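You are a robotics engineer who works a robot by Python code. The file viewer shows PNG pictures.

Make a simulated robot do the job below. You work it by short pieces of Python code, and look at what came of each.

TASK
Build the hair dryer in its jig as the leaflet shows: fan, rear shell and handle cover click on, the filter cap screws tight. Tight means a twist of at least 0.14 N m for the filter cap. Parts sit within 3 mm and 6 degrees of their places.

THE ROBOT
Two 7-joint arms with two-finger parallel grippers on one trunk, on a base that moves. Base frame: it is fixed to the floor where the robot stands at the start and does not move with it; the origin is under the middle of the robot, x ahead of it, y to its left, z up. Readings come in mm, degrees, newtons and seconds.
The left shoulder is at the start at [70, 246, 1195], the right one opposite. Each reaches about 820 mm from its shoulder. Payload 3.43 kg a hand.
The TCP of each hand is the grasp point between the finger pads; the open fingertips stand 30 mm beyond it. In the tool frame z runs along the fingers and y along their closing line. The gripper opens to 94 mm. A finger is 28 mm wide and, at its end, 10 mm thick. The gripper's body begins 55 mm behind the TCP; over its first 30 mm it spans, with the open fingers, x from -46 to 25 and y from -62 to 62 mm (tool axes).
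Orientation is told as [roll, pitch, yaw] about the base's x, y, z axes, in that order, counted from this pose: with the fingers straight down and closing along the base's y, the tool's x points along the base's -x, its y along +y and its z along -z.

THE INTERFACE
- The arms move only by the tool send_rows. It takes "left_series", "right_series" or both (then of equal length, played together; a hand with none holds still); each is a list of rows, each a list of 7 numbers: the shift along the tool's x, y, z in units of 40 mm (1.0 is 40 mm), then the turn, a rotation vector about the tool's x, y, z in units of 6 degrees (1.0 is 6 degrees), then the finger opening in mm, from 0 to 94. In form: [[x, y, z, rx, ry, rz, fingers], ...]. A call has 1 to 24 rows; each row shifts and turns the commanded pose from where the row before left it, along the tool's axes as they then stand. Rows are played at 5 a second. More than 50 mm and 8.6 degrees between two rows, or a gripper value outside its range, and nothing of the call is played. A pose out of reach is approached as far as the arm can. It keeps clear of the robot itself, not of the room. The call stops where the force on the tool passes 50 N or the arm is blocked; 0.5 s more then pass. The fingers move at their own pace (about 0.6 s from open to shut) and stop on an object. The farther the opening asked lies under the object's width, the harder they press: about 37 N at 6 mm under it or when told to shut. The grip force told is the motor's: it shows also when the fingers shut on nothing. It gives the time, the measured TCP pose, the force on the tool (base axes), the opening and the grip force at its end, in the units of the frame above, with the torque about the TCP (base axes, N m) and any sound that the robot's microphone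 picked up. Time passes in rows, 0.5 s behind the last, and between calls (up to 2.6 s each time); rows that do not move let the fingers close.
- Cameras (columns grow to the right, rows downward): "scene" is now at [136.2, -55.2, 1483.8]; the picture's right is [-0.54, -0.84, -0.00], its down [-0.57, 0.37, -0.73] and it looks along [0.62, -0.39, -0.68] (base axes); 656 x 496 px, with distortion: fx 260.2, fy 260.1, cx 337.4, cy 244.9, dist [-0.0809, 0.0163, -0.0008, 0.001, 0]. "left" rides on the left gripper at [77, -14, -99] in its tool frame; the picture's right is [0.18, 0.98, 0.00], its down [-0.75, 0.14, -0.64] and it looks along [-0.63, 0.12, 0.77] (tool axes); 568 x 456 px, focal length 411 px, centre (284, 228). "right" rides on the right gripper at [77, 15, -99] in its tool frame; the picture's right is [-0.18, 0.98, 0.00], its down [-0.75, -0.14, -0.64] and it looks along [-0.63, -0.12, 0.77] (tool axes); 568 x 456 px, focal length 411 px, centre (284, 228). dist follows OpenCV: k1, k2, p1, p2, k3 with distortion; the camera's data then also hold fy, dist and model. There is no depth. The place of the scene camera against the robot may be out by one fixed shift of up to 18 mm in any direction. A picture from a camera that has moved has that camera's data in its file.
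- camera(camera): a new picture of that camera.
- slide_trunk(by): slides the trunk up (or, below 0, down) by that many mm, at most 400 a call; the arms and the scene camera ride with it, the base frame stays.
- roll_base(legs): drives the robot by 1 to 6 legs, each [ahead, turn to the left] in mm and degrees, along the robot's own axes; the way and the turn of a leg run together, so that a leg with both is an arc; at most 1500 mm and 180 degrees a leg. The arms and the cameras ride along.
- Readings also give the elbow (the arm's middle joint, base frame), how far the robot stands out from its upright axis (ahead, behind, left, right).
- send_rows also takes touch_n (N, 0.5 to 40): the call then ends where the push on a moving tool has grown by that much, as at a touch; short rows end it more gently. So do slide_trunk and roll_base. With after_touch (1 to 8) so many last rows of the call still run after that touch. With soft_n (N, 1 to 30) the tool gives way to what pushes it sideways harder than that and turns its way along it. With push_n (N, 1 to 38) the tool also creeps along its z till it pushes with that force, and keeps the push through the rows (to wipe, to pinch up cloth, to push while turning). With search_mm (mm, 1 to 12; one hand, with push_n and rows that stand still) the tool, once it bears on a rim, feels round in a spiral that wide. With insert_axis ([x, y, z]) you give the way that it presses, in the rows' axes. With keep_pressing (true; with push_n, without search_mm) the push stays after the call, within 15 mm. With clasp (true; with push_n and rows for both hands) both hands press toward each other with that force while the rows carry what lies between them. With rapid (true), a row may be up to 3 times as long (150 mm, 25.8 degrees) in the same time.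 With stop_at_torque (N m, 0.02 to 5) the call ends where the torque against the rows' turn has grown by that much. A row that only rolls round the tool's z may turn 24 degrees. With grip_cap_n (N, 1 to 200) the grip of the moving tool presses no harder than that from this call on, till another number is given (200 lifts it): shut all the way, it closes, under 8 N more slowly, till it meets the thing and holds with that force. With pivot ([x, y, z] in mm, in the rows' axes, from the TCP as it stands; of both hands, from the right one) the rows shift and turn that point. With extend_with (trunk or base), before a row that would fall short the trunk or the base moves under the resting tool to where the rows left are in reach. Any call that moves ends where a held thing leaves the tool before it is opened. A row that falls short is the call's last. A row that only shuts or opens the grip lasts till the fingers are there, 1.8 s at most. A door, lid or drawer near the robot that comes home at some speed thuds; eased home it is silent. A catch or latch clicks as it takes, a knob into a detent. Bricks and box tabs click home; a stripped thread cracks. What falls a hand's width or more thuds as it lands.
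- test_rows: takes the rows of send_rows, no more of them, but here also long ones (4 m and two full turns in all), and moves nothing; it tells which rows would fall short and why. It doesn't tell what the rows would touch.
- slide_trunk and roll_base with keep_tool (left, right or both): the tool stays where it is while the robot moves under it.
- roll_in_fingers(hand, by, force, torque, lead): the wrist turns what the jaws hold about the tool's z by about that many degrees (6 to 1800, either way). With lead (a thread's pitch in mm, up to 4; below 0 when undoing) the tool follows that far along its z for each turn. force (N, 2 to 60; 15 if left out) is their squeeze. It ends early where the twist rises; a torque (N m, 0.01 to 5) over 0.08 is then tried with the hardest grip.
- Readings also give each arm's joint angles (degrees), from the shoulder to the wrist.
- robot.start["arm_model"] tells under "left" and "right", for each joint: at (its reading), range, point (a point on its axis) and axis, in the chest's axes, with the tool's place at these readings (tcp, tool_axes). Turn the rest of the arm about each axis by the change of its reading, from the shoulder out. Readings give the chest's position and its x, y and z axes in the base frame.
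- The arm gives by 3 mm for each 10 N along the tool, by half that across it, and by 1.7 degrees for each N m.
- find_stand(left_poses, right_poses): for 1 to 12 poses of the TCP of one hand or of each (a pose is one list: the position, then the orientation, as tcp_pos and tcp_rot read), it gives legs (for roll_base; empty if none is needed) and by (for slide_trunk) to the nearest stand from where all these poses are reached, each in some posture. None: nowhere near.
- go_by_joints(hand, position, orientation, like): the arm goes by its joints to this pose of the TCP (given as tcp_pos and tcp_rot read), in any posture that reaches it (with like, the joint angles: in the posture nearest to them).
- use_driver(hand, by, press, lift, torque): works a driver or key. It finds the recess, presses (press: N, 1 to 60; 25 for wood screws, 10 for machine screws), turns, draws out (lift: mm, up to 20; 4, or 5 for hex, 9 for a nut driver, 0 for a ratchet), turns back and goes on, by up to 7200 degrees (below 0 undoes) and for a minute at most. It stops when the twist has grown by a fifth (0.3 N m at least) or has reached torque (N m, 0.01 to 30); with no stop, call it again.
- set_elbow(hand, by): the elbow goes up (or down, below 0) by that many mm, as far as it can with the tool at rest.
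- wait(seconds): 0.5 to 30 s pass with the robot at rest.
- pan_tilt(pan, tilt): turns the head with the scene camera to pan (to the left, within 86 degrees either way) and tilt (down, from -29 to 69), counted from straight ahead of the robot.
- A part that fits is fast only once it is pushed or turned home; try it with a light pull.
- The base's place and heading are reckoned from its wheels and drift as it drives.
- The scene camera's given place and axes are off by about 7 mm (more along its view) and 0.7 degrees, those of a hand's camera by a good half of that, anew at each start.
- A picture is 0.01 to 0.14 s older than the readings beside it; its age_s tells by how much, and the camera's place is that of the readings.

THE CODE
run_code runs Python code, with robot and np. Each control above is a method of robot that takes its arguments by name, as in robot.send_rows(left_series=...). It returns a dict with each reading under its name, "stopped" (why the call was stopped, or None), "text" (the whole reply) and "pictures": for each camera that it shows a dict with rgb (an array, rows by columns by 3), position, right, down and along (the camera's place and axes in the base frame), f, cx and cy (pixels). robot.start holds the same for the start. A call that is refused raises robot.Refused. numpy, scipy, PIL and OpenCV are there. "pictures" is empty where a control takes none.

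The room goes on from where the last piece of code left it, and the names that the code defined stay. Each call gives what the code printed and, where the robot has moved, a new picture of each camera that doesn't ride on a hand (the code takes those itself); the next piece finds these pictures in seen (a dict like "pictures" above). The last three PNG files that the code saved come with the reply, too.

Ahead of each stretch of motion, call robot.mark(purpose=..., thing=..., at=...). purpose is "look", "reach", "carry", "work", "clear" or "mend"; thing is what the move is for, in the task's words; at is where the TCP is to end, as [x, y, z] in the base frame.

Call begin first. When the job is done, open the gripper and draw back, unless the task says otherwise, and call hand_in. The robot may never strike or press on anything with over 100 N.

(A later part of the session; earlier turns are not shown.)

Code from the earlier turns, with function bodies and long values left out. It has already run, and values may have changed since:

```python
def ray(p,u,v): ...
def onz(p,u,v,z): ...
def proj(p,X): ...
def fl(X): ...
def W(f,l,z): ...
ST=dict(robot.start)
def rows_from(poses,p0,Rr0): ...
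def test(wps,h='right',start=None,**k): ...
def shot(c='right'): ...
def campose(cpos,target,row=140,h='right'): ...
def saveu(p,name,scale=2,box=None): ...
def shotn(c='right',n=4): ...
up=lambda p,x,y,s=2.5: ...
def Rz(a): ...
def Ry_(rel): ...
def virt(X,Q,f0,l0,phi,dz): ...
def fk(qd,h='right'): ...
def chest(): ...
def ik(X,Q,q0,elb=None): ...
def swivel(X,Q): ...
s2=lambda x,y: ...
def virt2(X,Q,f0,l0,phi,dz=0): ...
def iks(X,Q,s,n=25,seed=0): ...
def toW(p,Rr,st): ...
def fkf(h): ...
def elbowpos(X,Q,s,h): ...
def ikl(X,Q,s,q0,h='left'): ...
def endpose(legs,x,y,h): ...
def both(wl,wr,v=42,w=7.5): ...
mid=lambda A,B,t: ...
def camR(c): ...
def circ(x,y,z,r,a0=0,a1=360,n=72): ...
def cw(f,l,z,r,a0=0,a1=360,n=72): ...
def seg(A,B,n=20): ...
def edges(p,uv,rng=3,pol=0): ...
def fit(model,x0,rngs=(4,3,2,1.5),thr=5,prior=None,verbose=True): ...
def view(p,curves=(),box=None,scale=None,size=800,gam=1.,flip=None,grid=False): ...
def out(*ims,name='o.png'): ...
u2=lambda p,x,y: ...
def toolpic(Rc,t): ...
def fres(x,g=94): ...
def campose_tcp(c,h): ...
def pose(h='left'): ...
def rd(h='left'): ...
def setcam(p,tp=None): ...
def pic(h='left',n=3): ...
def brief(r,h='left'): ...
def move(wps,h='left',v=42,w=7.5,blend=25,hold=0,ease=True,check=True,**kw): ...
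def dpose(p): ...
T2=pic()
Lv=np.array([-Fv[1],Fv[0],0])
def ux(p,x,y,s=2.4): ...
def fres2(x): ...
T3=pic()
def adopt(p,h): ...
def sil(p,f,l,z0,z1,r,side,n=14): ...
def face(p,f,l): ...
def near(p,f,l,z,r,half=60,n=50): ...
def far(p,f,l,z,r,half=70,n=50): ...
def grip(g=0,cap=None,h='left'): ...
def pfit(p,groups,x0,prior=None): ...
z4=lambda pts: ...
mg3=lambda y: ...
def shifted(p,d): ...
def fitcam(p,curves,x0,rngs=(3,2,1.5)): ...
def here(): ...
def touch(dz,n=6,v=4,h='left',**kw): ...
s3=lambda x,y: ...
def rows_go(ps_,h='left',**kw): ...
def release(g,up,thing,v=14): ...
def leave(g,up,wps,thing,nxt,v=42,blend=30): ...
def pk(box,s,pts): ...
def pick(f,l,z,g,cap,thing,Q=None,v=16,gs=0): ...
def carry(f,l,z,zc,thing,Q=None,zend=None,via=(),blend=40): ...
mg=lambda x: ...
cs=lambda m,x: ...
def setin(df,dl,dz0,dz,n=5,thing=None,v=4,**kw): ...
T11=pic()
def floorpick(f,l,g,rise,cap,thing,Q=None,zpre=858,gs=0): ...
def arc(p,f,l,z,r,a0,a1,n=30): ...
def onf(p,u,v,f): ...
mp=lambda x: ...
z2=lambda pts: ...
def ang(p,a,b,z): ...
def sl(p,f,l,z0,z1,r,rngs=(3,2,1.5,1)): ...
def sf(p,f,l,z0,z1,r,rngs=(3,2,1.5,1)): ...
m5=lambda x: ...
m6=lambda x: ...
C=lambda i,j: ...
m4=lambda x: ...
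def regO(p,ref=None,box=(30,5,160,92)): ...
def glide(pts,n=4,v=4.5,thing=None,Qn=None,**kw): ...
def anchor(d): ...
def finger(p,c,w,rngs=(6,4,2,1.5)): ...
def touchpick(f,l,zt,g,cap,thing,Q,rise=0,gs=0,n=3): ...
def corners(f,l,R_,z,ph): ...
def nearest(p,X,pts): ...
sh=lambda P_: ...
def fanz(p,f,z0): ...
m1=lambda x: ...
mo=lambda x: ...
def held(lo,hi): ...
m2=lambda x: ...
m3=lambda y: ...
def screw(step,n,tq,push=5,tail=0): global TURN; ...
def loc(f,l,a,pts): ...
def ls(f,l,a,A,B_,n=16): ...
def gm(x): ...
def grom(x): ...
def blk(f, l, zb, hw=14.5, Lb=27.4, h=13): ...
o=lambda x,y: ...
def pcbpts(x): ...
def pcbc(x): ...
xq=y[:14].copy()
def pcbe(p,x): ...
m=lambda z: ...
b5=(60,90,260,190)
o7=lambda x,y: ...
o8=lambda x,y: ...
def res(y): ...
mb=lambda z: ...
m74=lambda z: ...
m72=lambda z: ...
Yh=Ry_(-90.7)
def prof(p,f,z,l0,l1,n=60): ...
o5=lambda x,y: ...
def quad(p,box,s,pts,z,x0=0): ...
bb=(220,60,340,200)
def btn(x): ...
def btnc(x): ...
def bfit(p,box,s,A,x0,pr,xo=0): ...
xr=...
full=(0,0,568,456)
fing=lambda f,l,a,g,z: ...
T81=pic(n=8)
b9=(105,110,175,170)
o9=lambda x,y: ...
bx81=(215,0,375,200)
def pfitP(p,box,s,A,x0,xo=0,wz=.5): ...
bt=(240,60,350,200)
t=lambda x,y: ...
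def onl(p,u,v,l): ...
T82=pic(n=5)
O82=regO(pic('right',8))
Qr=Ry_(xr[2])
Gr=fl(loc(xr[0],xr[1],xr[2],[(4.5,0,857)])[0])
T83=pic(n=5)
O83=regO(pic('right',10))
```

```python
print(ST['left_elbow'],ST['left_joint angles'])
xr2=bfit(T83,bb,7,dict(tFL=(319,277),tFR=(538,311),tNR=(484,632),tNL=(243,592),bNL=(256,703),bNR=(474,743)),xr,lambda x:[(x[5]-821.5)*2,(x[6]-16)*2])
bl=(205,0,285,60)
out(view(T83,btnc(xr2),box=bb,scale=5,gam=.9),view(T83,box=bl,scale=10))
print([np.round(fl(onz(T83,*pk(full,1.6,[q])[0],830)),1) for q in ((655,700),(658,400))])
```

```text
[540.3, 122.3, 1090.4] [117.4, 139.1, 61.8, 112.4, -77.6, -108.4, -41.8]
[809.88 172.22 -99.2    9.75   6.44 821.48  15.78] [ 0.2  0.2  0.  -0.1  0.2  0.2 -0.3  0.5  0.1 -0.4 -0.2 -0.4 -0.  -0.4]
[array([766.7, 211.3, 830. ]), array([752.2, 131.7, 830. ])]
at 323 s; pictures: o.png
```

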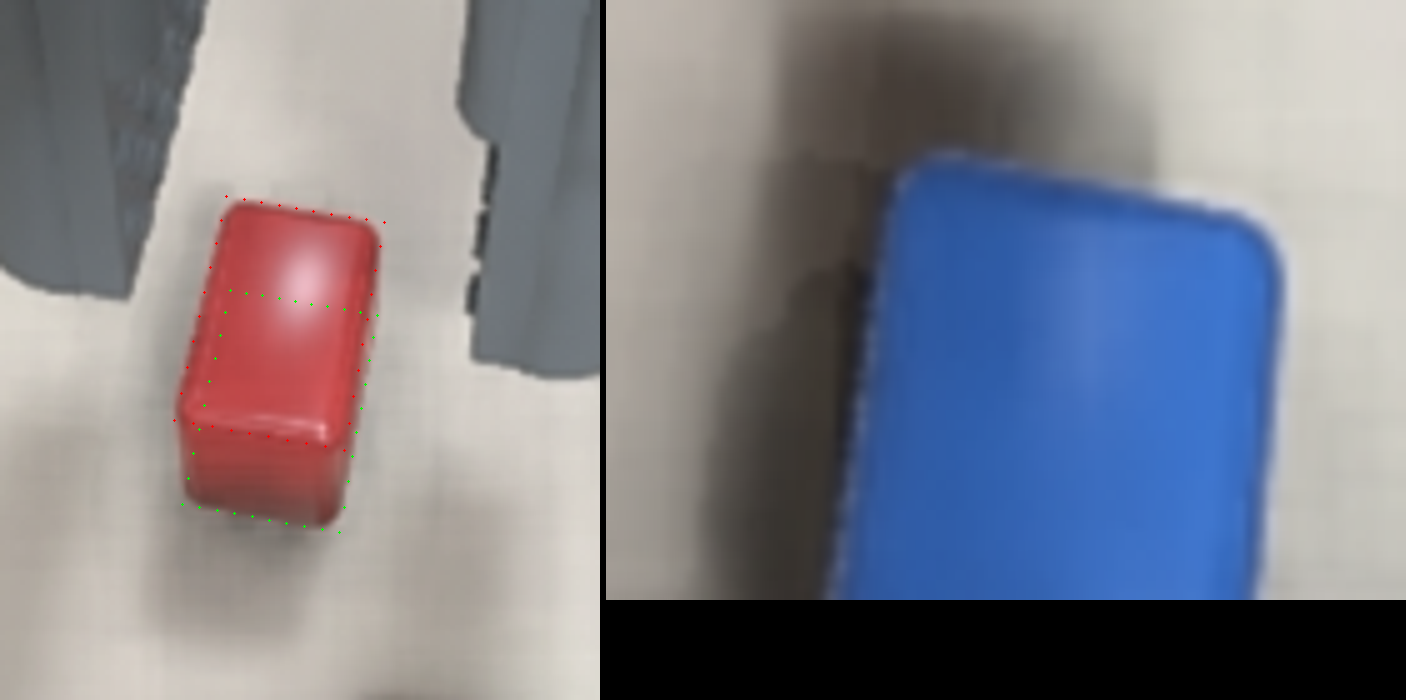

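```python
P=quad(T83,bl,10,[(893,140),(1290,217),(1255,600),(828,600)],837.3,606)
Qr=Ry_(xr2[2]);Gr=fl(loc(xr2[0],xr2[1],xr2[2],[(4.5,0,858)])[0])
robot.mark(purpose='reach',thing='red button',at=W(*Gr).tolist())
r=move([(W(Gr[0],Gr[1],872),Qr,21.5),(W(*Gr),Qr,21.5)],v=12,blend=5)
r=grip(0,20);held(9,15)
T84=pic(n=5)
c=here();tg=(721.0,-434.9,982)
robot.mark(purpose='carry',thing='red button',at=W(*tg).tolist())
r=move([(W(c[0],c[1],930),Qr,0),(W(735,-230,1060),Yh,0),(W(tg[0],-436,1062),Yh,0),(W(tg[0],tg[1],1010),Yh,0),(W(*tg),Yh,0)],blend=28)
held(9,15)
T85=pic(n=8);O85=regO(pic('right',10))
b10=(140,110,210,170)
out(view(T85,box=(215,0,375,200),scale=4.5,gam=.55),view(O85,box=b10,scale=15,gam=.7),name='a.png')
out(view(T84,btnc(xr2),box=bt,scale=7,gam=.8),view(T85,box=bt,scale=7,gam=.55),name='b.png')
```

```text
[[800.0, 205.3], [786.9, 207.4], [788.9, 218.8], [802.3, 219.1]] c [794.54 212.69 837.3 ]
  side 13.3 ang 170.9
  side 11.6 ang 79.9
  side 13.4 ang 1.4
  side 14.0 ang -99.5
t 323.9 stop: None | read [804.83 170.82 860.6 ] cmd [809.16 167.78 858.  ] rot [  0.1   0.  -98.7] F [-0.34  0.11  0.2 ] T [0.0, 0.01, -0.03] w 21.5 gf 0.1
t 324.7 stop: None | read [804.92 170.85 860.6 ] cmd [809.16 167.78 858.  ] rot [  0.1   0.  -98.7] F [-0.44 -0.97  1.3 ] T [0.0, 0.02, 0.03] w 12.5 gf 17.9
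t 329.4 stop: None | read [ 719.72 -432.29  986.  ] cmd [ 721.  -434.9  982. ] rot [ -0.1  -0.1 -90.2] F [ 0.   0.  -0.7] T [0.0, -0.01, 0.01] w 12.4 gf 18.1
 reg [-0.02 -0.12] 0.986
at 329 s; pictures: scene, a.png, b.png
```

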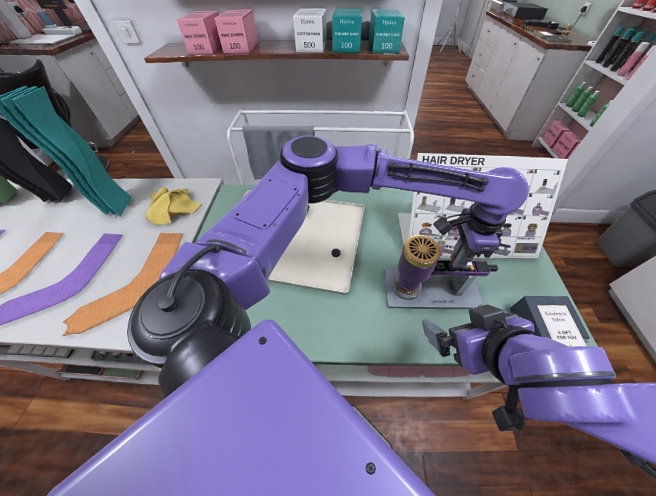

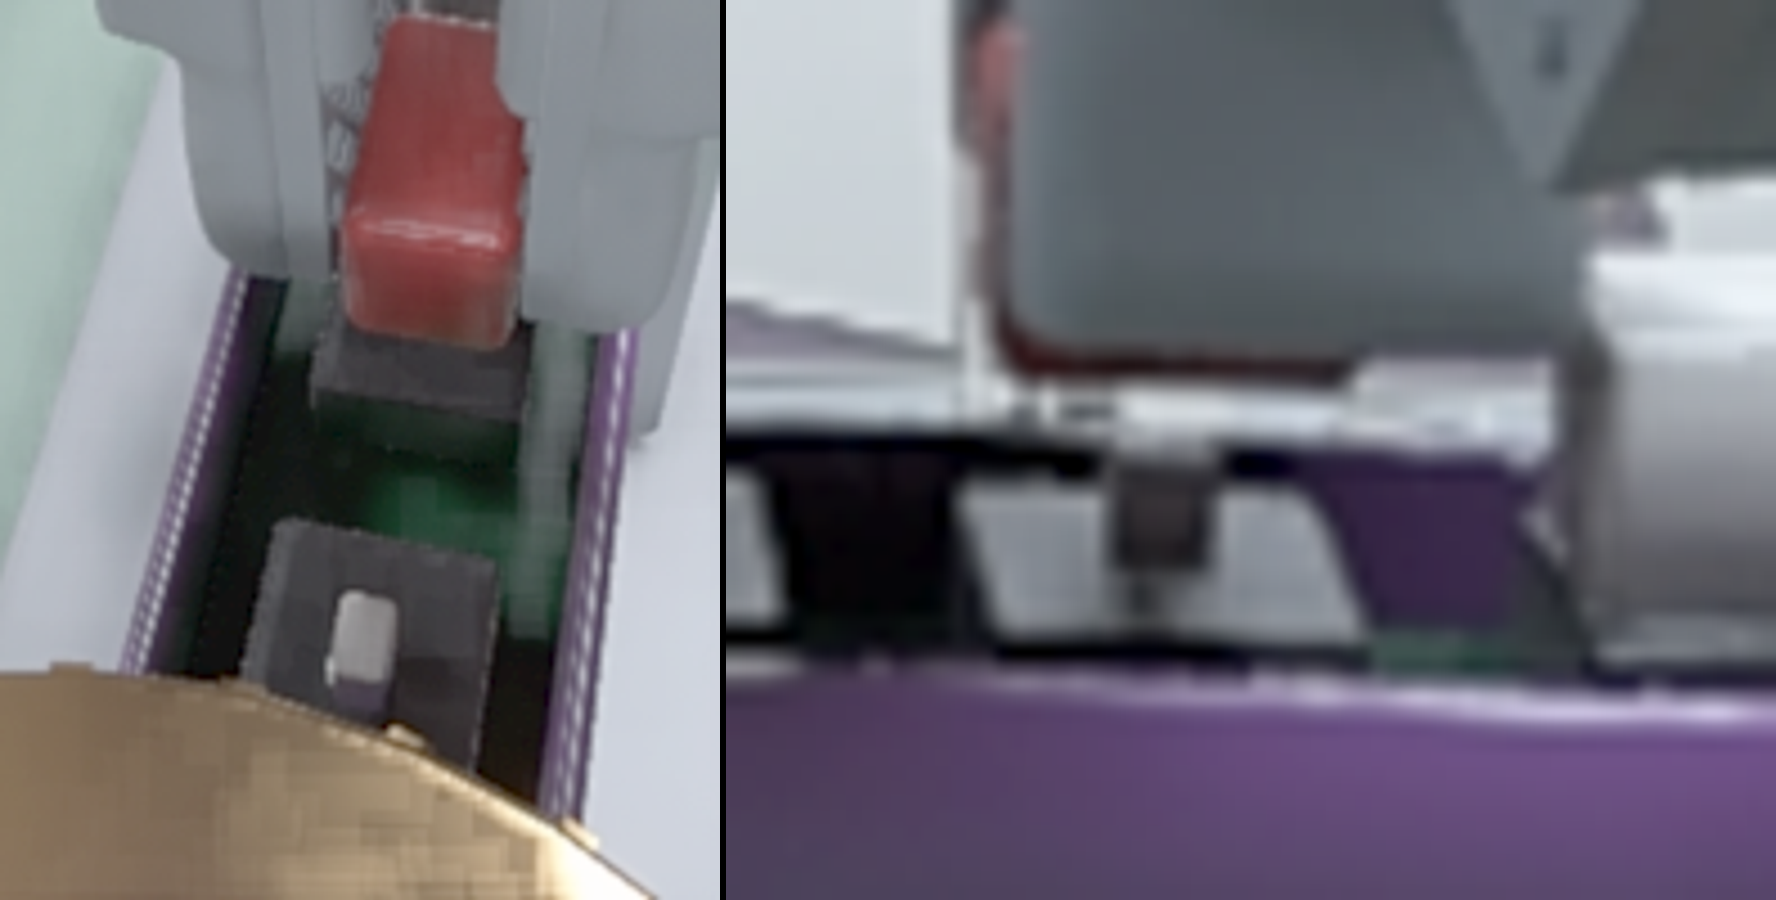

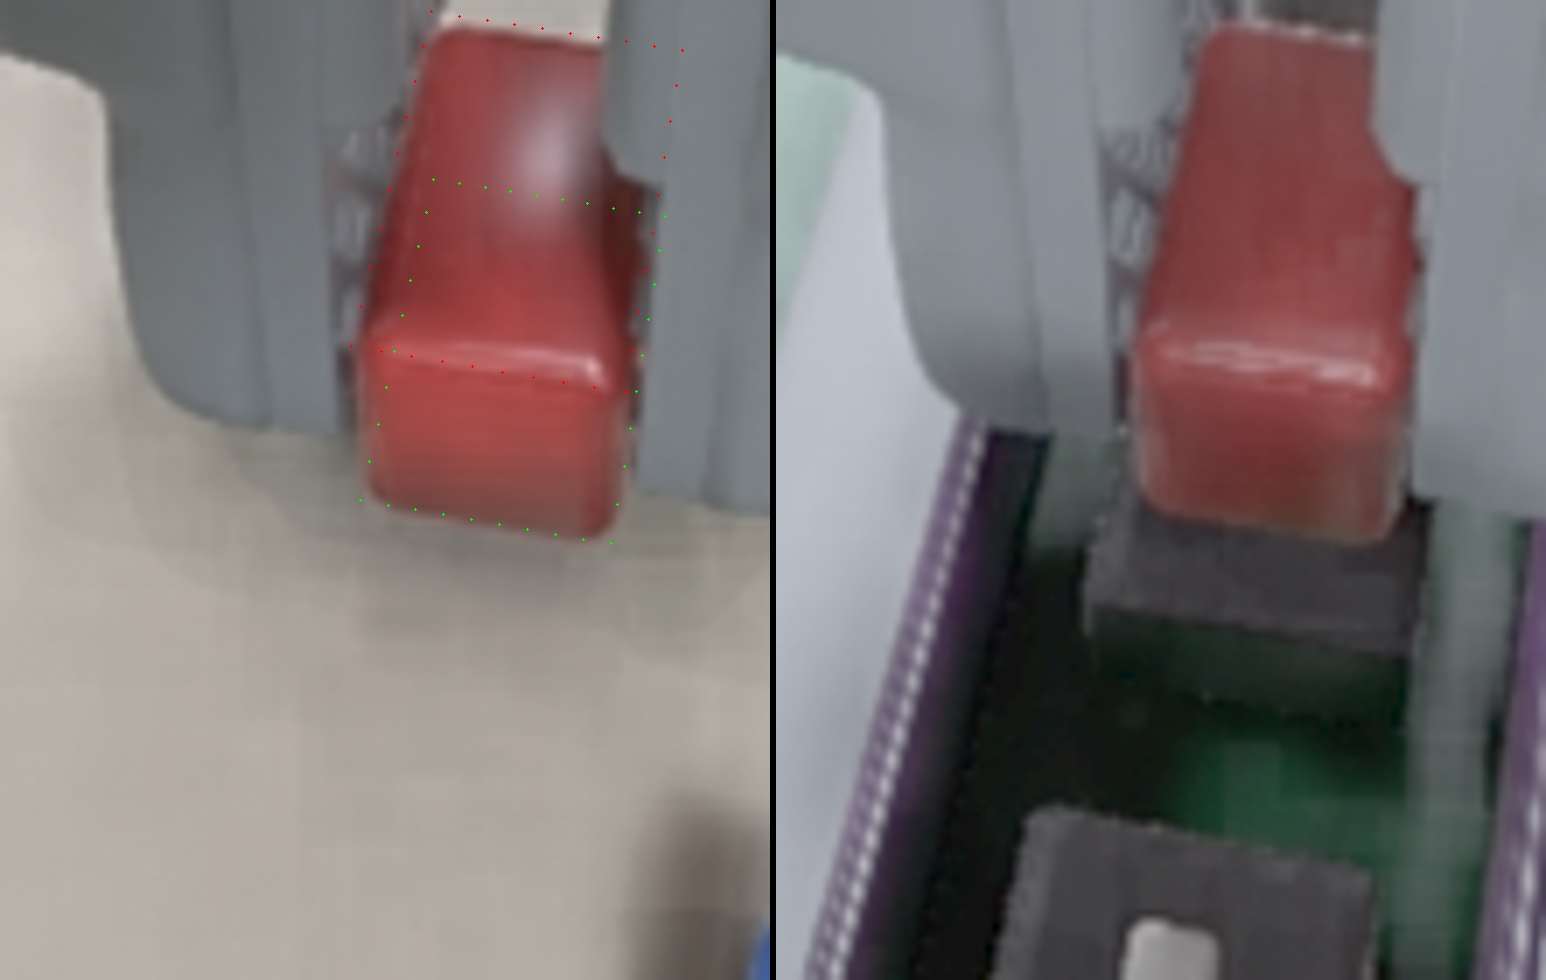

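```python
t=lambda x,y:pk(bt,7,[(x-776,y)])[0]
print([fl(onz(T85,*t(*q),947)) for q in ((1175,512),(1365,542))])
print([onl(T85,*t(*q),-422.1) for q in ((1135,400),(1138,450),(1411,430),(1405,480))])
print([fl(onz(T85,*t(*q),932.7)) for q in ((1087,597),(1413,655),(1110,510),(1428,530))])
x85=pfitP(T85,bx81,4.5,dict(s1FL=(277,515),s1FR=(499,557),t1FL=(339,588),t1FR=(400,596),t1NR=(389,687),t1NL=(327,676),s2NL=(309,385),s2NR=(523,422)),[720.3,-430,-90.7,932.7],wz=3)
x82=pfitP(T82,bx81,4.5,dict(s2FL=(270,489),s2FR=(510,532),s2NR=(467,826),s2NL=(200,774),t2FL=(335,565),t2FR=(400,573),t2NR=(386,670),t2NL=(320,659),s3NL=(303,345),s3NR=(532,383)),[720.3,-430,-90.7,932.7],wz=3)
print('white: stem3',fl(loc(x82[0],x82[1],x82[2],[(xq[3],0,940)])[0]),'TCP 720.9 -468.3')
oa=lambda x,y:pk(b10,15,[(x-726,y)])[0]
print('btn',onf(O85,*oa(975,200),726),onf(O85,*oa(1357,368),715.4),onf(O85,*oa(1200,384),714.4))
print('switch',onf(O85,*oa(955,487),729.5),onf(O85,*oa(1315,492),729.5),onf(O85,*oa(1000,638),711.9),onf(O85,*oa(1370,640),711.9))
```

```text
[array([ 725.42, -419.71,  947.  ]), array([ 715.8 , -419.76,  947.  ])]
[array([ 727.76, -422.1 ,  953.51]), array([ 727.75, -422.1 ,  948.27]), array([ 714.18, -422.1 ,  954.91]), array([ 714.23, -422.1 ,  949.66])]
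[array([ 730.73, -420.77,  932.7 ]), array([ 712.82, -420.57,  932.7 ]), array([ 730.52, -426.  ,  932.7 ]), array([ 712.97, -427.87,  932.7 ])]
pcb [ 722.07 -430.75  -89.83  932.73] [-0.9 -1.6  0.4 -0.5 -1.6 -0.9  0.8 -1.1  1.5  1.  -0.8  0.6 -0.6  0.6  1.3  1.3  0.1]
pcb [ 721.38 -429.85  -90.21  932.79] [-0.5 -0.9  0.9 -0.6  0.8  0.3 -1.7 -0.1 -1.5 -0.5  0.8 -1.   1.3  1.  -0.9  0.9 -0.8  0.2  0.8  0.3  0.3]
white: stem3 [ 721.26 -461.63  940.  ] TCP 720.9 -468.3
btn [ 726.   -423.62  952.98] [ 715.4  -442.57  948.22] [ 714.4  -434.16  947.47]
switch [ 729.5  -423.81  934.37] [ 729.5  -443.78  934.73] [ 711.9  -423.87  933.64] [ 711.9  -443.36  934.22]
at 329 s; pictures: none, as the robot has not moved
```

```python
r=glide([(0.8,-0.4,-2.5),(0.8,-0.4,-17.5)],n=4,v=2.6,thing='red button')
T86=pic(n=5);O86=regO(pic('right',8))
out(view(T86,box=(215,0,375,200),scale=4.5,gam=.55),view(O86,box=b10,scale=15,gam=.7))
```

```text
t 331.6 stop: stopped in row 8 (left hand): the force on the tool changed by as much as was asked; the commanded pose now lies on the row's line, as far along as the tool got | read [ 719.57 -433.9   973.9 ] cmd [ 722.07 -437.9   969.6 ] rot [ -0.1  -0.1 -90.2] F [0.11 0.34 0.3 ] T [-0.03, -0.03, 0.03] w 12.4 gf 17.5
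   > stopped in row 8 (left hand): the force on the tool changed by as much as was asked; the commanded pose now lies on the row's line, as far along as the tool got
 at [ 721.8 -435.3  969.6]
 reg [-0.27  0.2 ] 0.981
at 332 s; pictures: scene, o.png
```

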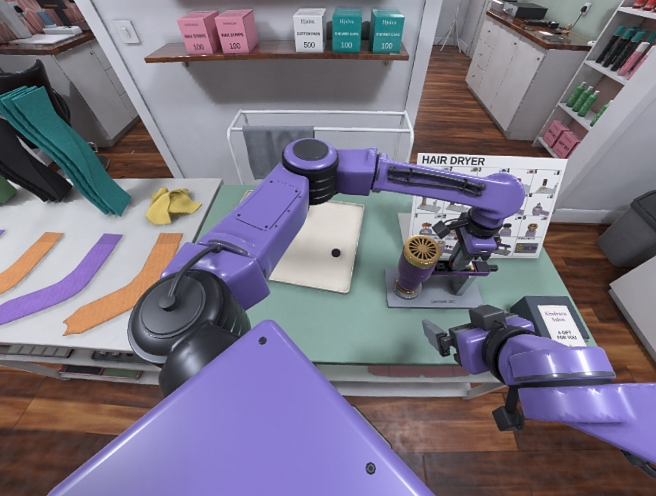

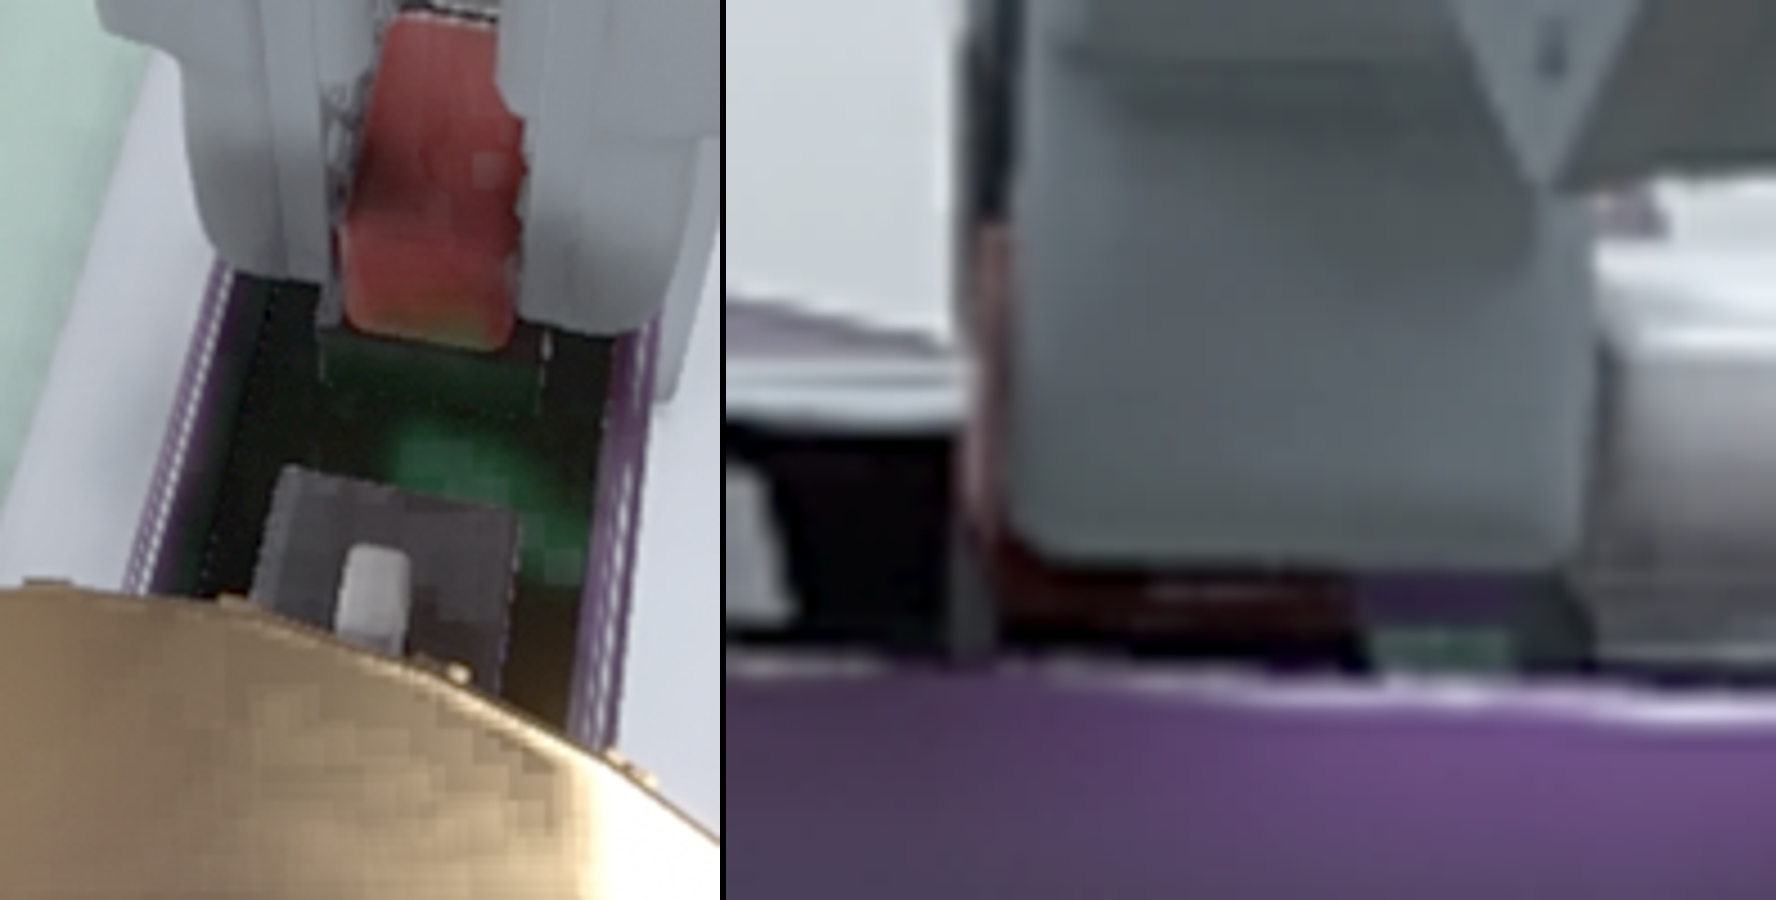

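```python
x86=pfitP(T86,bx81,4.5,dict(s1FL=(281,463),s1FR=(522,509),t1FL=(347,542),t1FR=(413,550),t1NR=(402,651),t1NL=(334,638),s2NL=(315,322)),[721.3,-430,-90.2,932.7],wz=3)
S1=fl(loc(x86[0],x86[1],x86[2],[(-xq[3],0,940)])[0]);print('stem1',S1)
xb=np.r_[795.07,216.0,-99.5,xr2[3:]];Qb=Ry_(xb[2]);Gb=fl(loc(xb[0],xb[1],xb[2],[(4.5,0,858)])[0])
r=leave(20,45,[(W(722,-430,1056),Yh,20),(W(740,-260,1058),Yh,20),(W(Gb[0],Gb[1],940),Qb,20),(W(Gb[0],Gb[1],882),Qb,20)],'red button','blue button',blend=30)
T87=pic(n=5);O87=regO(pic('right',10))
out(view(T87,btnc(xb),box=full,scale=1.6),view(O87,box=b5,scale=4.5,gam=.6),name='a.png')
out(view(T87,btnc(xb),box=bb,scale=7,gam=.9),name='b.png')
```

```text
pcb [ 721.98 -430.56  -89.51  932.77] [-0.6 -1.9  1.4 -0.1 -1.7 -0.   0.9 -0.3  1.6  2.9 -1.1  2.1 -0.1 -0.6  0.2]
stem1 [ 721.7  -398.78  940.  ]
t 332.2 stop: None | read [ 719.79 -433.94  973.7 ] cmd [ 721.8 -435.3  969.6] rot [  0.   -0.1 -90.2] F [-0.2  -0.37 -0.3 ] T [0.0, -0.01, 0.02] w 20.4 gf 0.1
t 337.1 stop: None | read [789.13 214.66 884.  ] cmd [794.33 211.56 882.  ] rot [  0.1   0.  -99. ] F [-0.47  0.17  0.  ] T [0.01, 0.01, -0.01] w 20.4 gf 0.1
 reg [-0.47  0.26] 0.977
at 337 s; pictures: scene, a.png, b.png
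```

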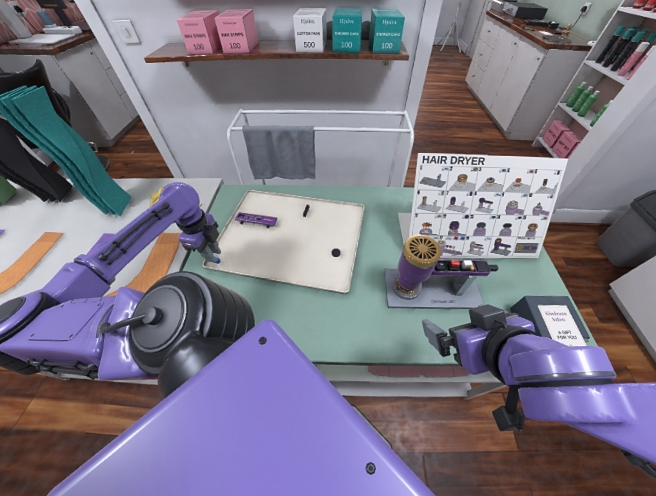

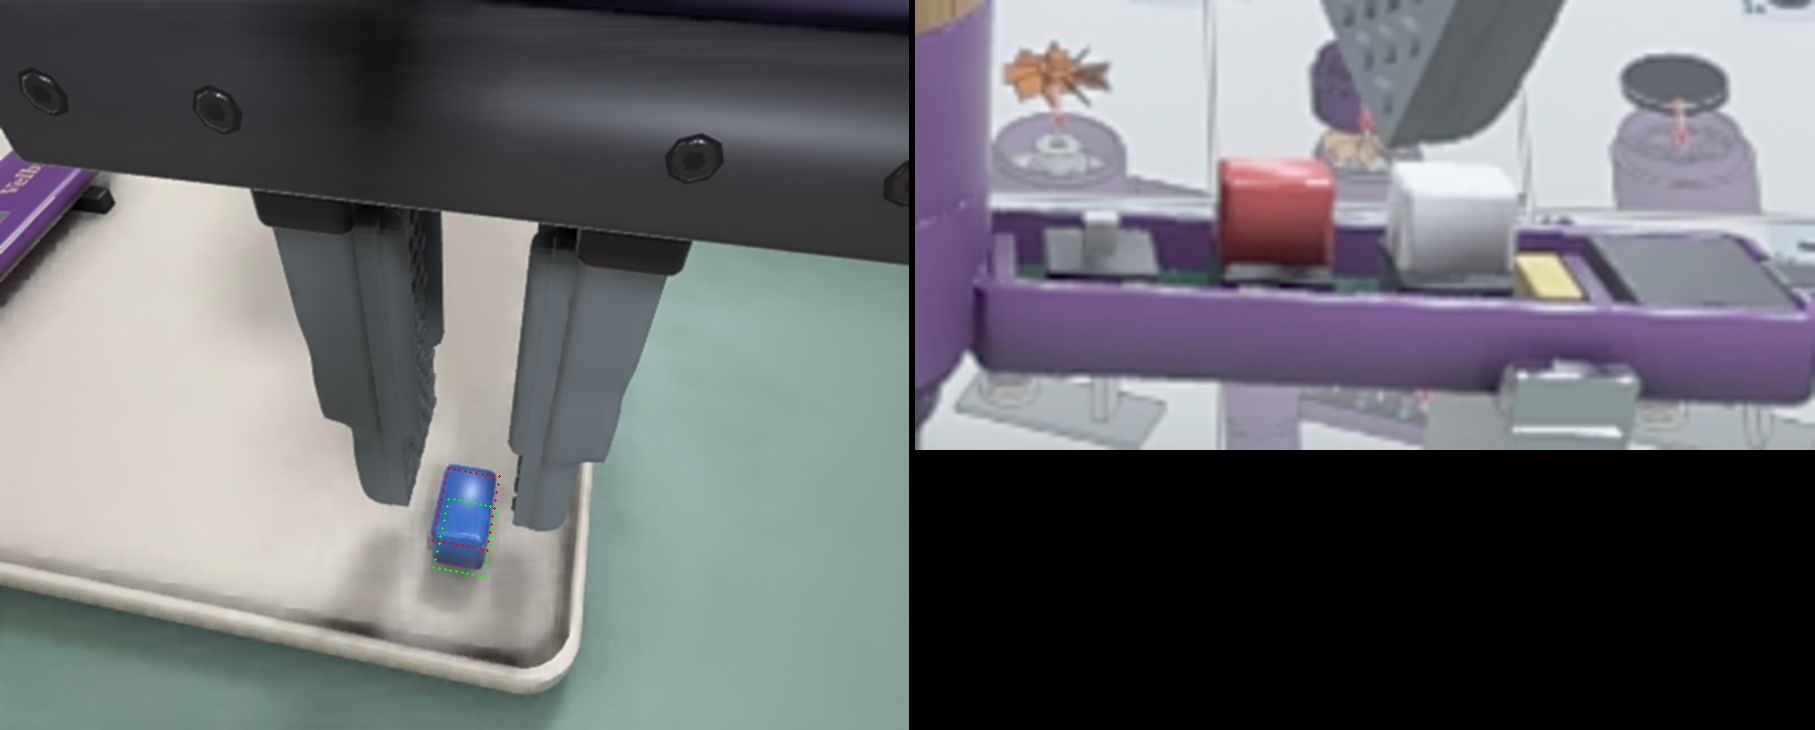

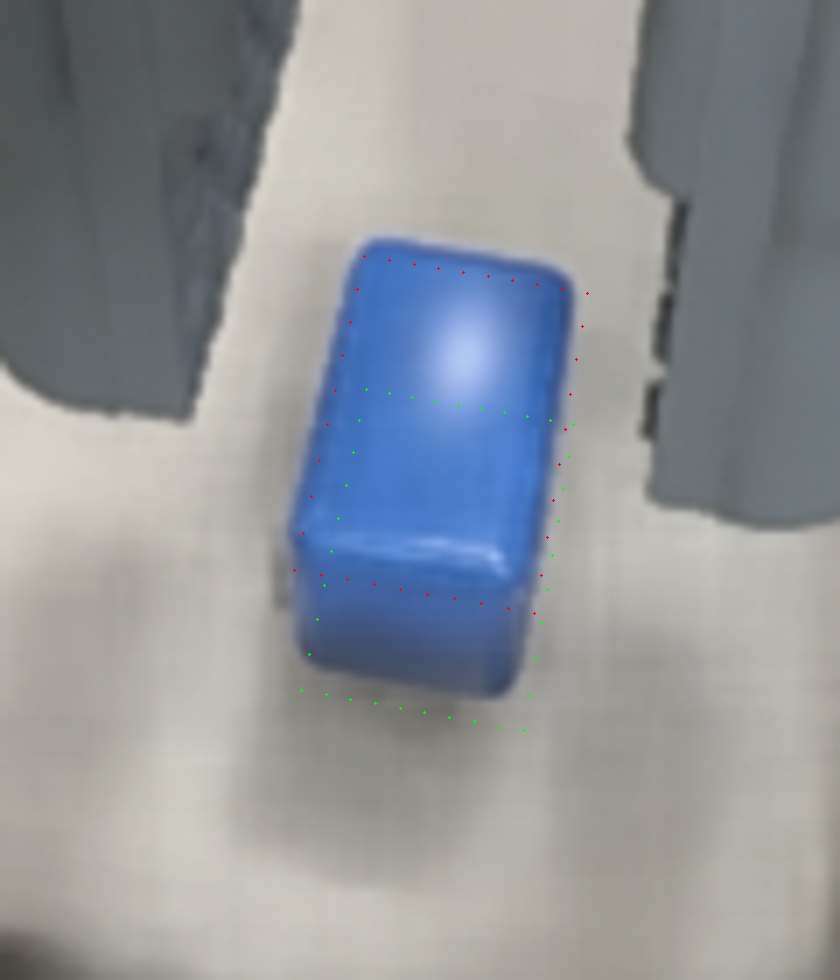

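```python
xb2=bfit(T87,bb,7,dict(tFL=(360,234),tFR=(580,269),tNR=(528,590),tNL=(284,548),bNL=(297,660),bNR=(516,702)),xb,lambda x:[(x[5]-821.5)*2,(x[6]-16)*2])
Gb=fl(loc(xb2[0],xb2[1],xb2[2],[(4.5,0,858)])[0]);Qb=Ry_(xb2[2])
rimp=[fl(onz(T87,*pk(full,1.6,[q])[0],829)) for q in ((568,610),(577,480))]
cl=min((q-W(*Gb))@(Qb@[0,-1,0])*np.sign((q-W(*Gb))@(Qb@[0,-1,0])) for q in [W(*p) for p in rimp]);print('rim at',cl)
assert cl>22.5
robot.mark(purpose='reach',thing='blue button',at=W(*Gb).tolist())
r=move([(W(Gb[0],Gb[1],872),Qb,20),(W(*Gb),Qb,20)],v=12,blend=5)
r=grip(0,20);held(9,15)
T88=pic(n=5)
c=here();tg=(721.7,-403.6,982)
robot.mark(purpose='carry',thing='blue button',at=W(*tg).tolist())
r=move([(W(c[0],c[1],930),Qb,0),(W(735,-230,1060),Yh,0),(W(tg[0],-412,1064),Yh,0),(W(tg[0],-406,1010),Yh,0),(W(*tg),Yh,0)],blend=22)
held(9,15)
T89=pic(n=8);O89=regO(pic('right',10))
b11=(180,110,255,170)
out(view(T89,box=(165,60,425,360),scale=3,gam=.55),view(O89,box=b11,scale=15,gam=.7),name='a.png')
out(view(T88,btnc(xb2),box=bt,scale=7,gam=.8),view(T84,box=bt,scale=7,gam=.8),name='b.png')
```

```text
[795.48 214.45 -99.67   9.78   6.47 821.47  15.7 ] [ 0.2  0.1 -0.1 -0.1  0.2  0.4 -0.5  0.6  0.3 -0.6 -0.1 -0.5 -0.1 -0.6]
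rim at 26.98085352550621
t 338.3 stop: None | read [789.91 211.66 861.4 ] cmd [794.72 210.01 858.  ] rot [  0.   -0.3 -99.5] F [-0.19 -0.06  0.4 ] T [0.01, 0.04, -0.01] w 20.4 gf 0.3
t 339.0 stop: None | read [790.05 211.91 860.9 ] cmd [794.72 210.01 858.  ] rot [  0.   -0.3 -99.5] F [0.43 0.65 0.7 ] T [-0.02, 0.0, 0.0] w 12.7 gf 18.3
t 343.9 stop: None | read [ 720.73 -400.5   986.9 ] cmd [ 721.7 -403.6  982. ] rot [  0.2  -0.3 -90.3] F [ 0.22 -0.04  0.  ] T [0.03, -0.01, 0.02] w 12.7 gf 18.6
 reg [-0.04 -0.29] 0.978
at 344 s; pictures: scene, a.png, b.png
```

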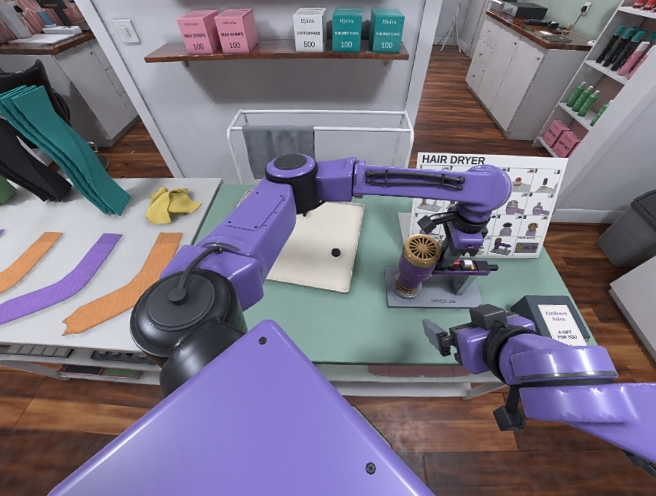

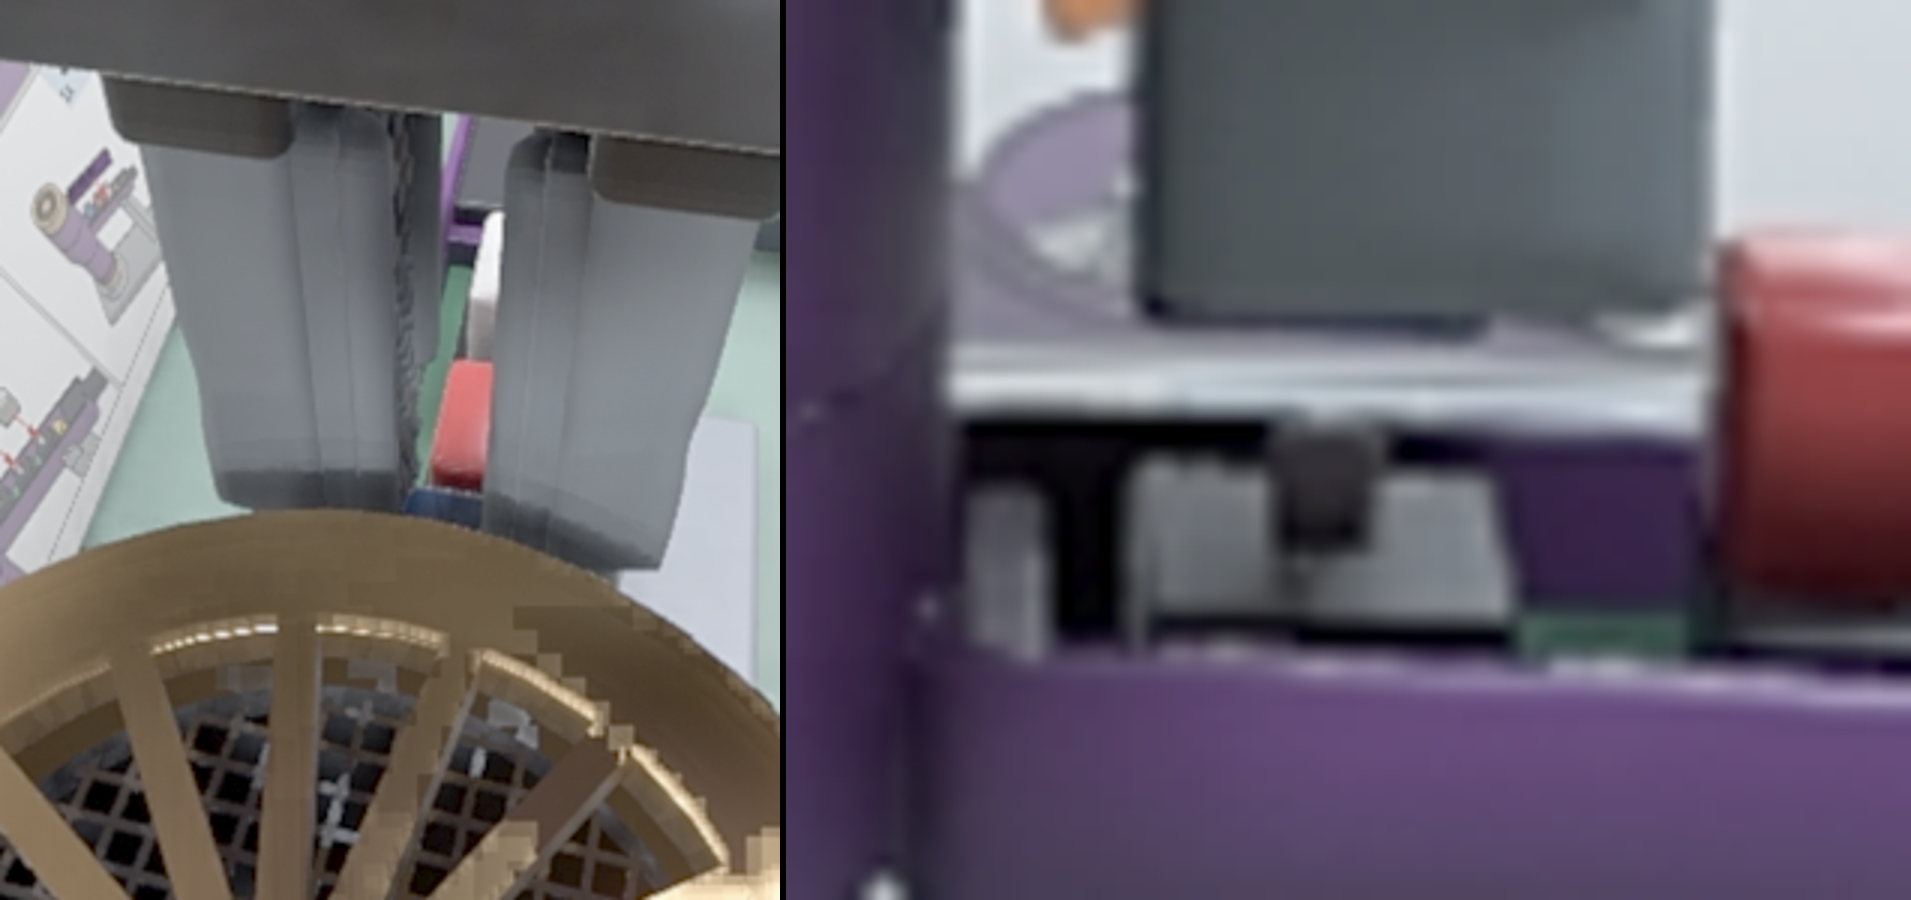

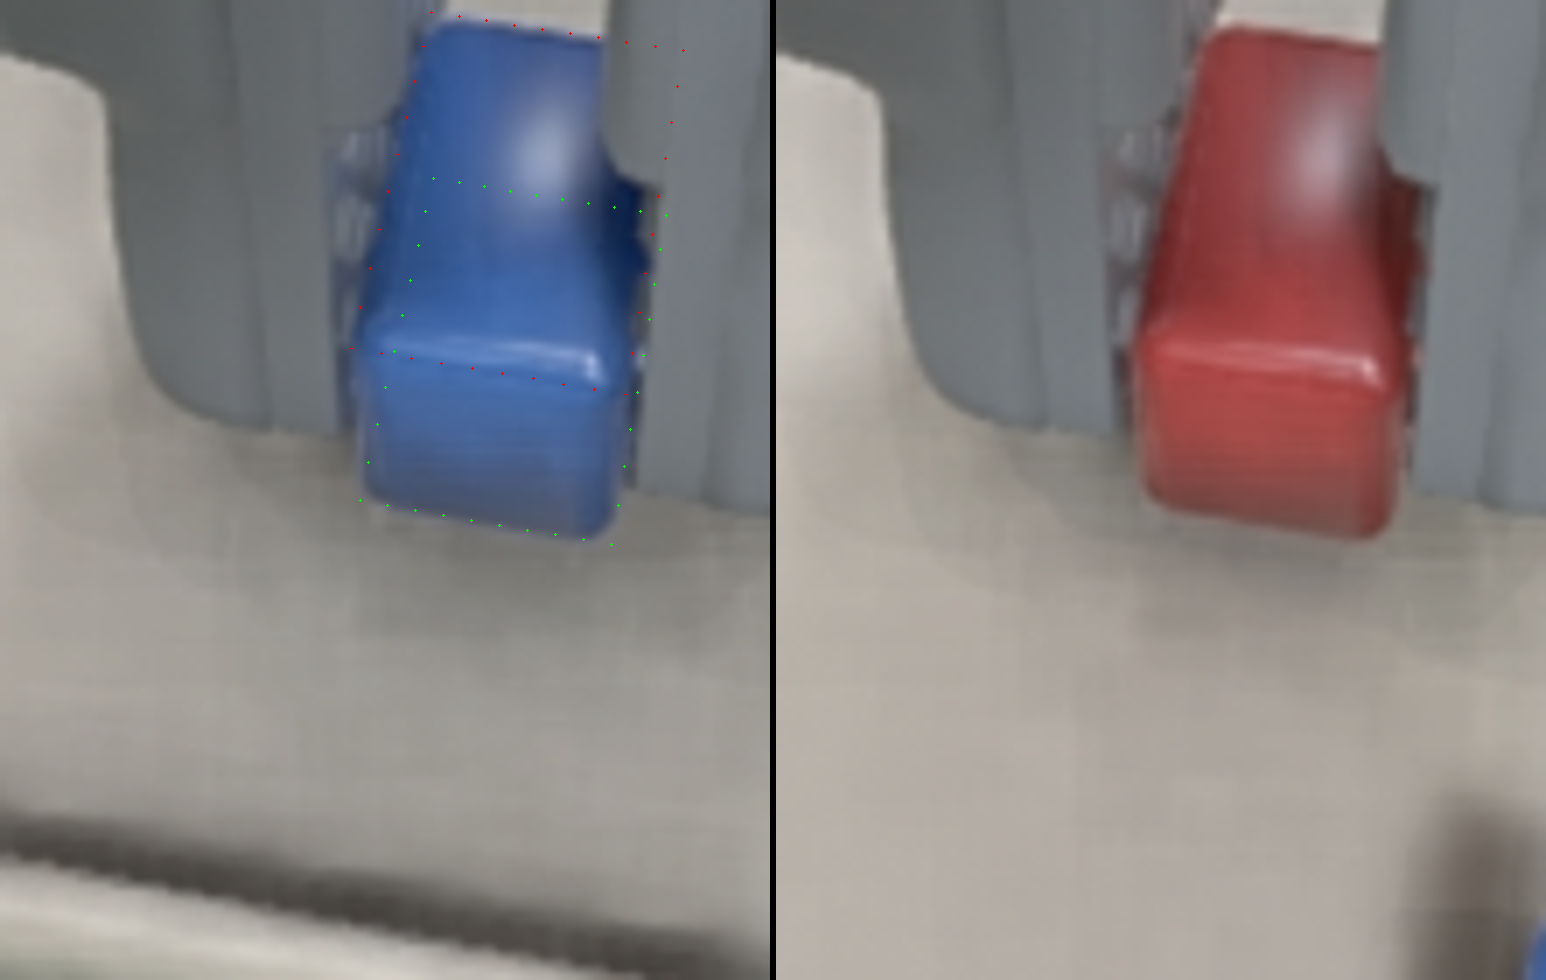

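```python
ob=lambda x,y:pk(b11,15,[(x-786,y)])[0]
print('btn',onf(O89,*ob(1140,200),726.5),onf(O89,*ob(1492,326),715.9),onf(O89,*ob(1330,340),714.9),'finger R',onf(O89,*ob(1714,200),707))
print('switch',onf(O89,*ob(1128,462),730),onf(O89,*ob(1495,478),730),onf(O89,*ob(1143,610),712.4),onf(O89,*ob(1515,618),712.4),'stem',onf(O89,*ob(1274,500),723),onf(O89,*ob(1378,500),719.3))
print('red seated: finger R',onf(O86,*oa(1592,300),707),'hover',onf(O85,*oa(1592,200),707),'switch2',-433.85)
bg=(250,185,300,330)
out(view(T89,box=bg,scale=7,gam=.7,grid=False))
# red button's left flank, seated (top edge z=948.5)
for z in (946,948.5):
    m=lambda x:[(T89,ls(x[0],-430.6,-90.2,(-6,6.45,z),(6,6.45,z),24))]
    fit(m,[721.7],rngs=(3,2,1.5))
print(proj(T89,ls(721.7,-430.6,-90.2,(-6,6.45,947),(6,6.45,947),3)))
```

```text
btn [ 726.5  -392.33  952.01] [ 715.9  -410.76  949.56] [ 714.9  -402.03  948.91] finger R [ 707.   -420.87  960.64]
switch [ 730.   -392.26  934.77] [ 730.   -412.94  934.48] [ 712.4  -392.26  934.06] [ 712.4  -412.19  934.29] stem [ 723.   -399.98  935.89] [ 719.3  -405.34  937.75]
red seated: finger R [ 707.   -452.28  955.65] hover [ 707.   -452.1   961.42] switch2 -433.85
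fit [721.86] n 24 med|e| 0.09
fit [721.56] n 24 med|e| 0.07
[[280.87 208.32]
 [278.39 219.65]
 [276.01 230.49]]
at 344 s; pictures: o.png
```

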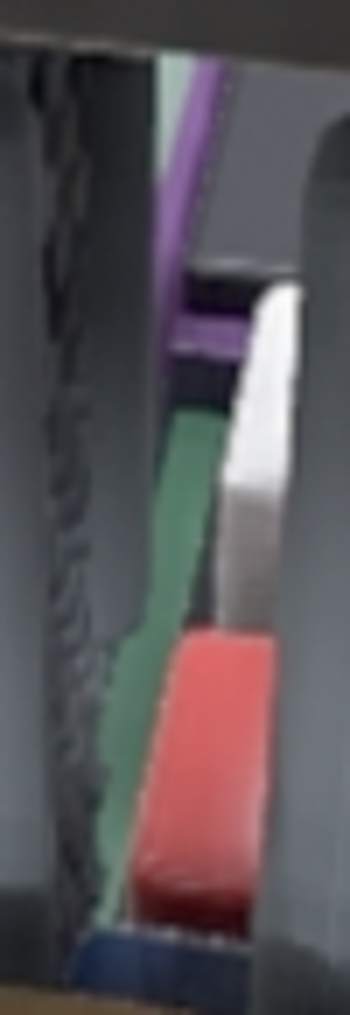

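```python
r=glide([(0,-0.25,-2.5),(0,-0.25,-18.5)],n=4,v=2.7,thing='blue button')
O90=regO(pic('right',8))
out(view(O90,box=(110,110,255,180),scale=10,gam=.7))
```

```text
t 345.9 stop: stopped in row 7 (left hand): the force on the tool changed by as much as was asked; the commanded pose now lies on the row's line, as far along as the tool got | read [ 719.59 -401.25  972.3 ] cmd [ 722.09 -405.25  968.  ] rot [  0.2  -0.3 -90.3] F [ 1.09 -0.51  1.3 ] T [-0.05, -0.02, 0.0] w 12.7 gf 19.1
   > stopped in row 7 (left hand): the force on the tool changed by as much as was asked; the commanded pose now lies on the row's line, as far along as the tool got
 at [ 721.7  -403.85  968.  ]
 reg [-0.3   0.27] 0.978
at 346 s; pictures: scene, o.png
```

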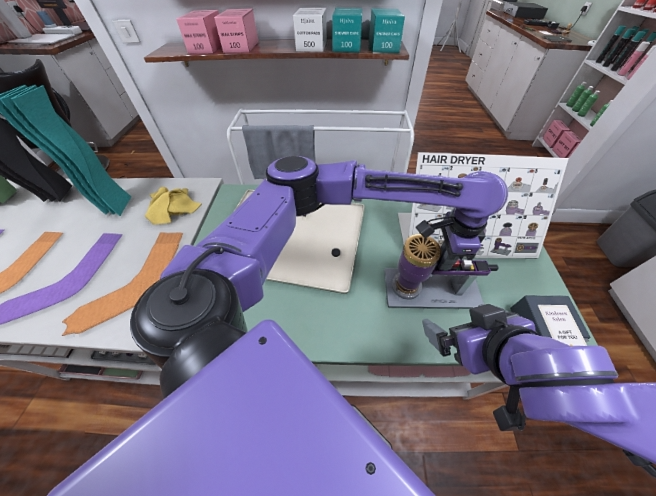

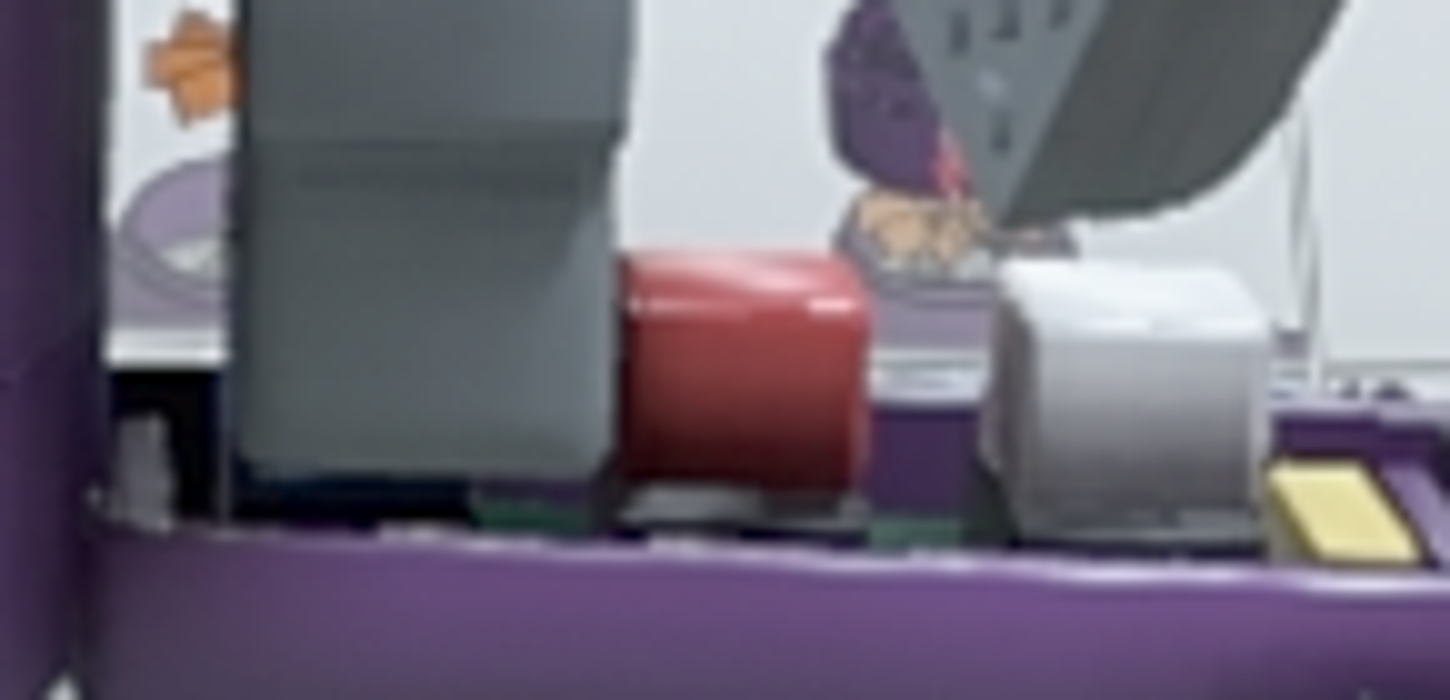

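```python
bc2=(315,5,470,200);bc3=(300,105,510,335)
out(view(T2,box=bc2,scale=5,gam=.7),view(T3,box=bc3,scale=4.3,gam=.7),name='a.png')
out(view(T11,box=(470,190,568,330),scale=7,gam=.7),view(T83,box=(490,200,568,335),scale=7,gam=.7),name='b.png')
```

```text
at 346 s; pictures: a.png, b.png
```

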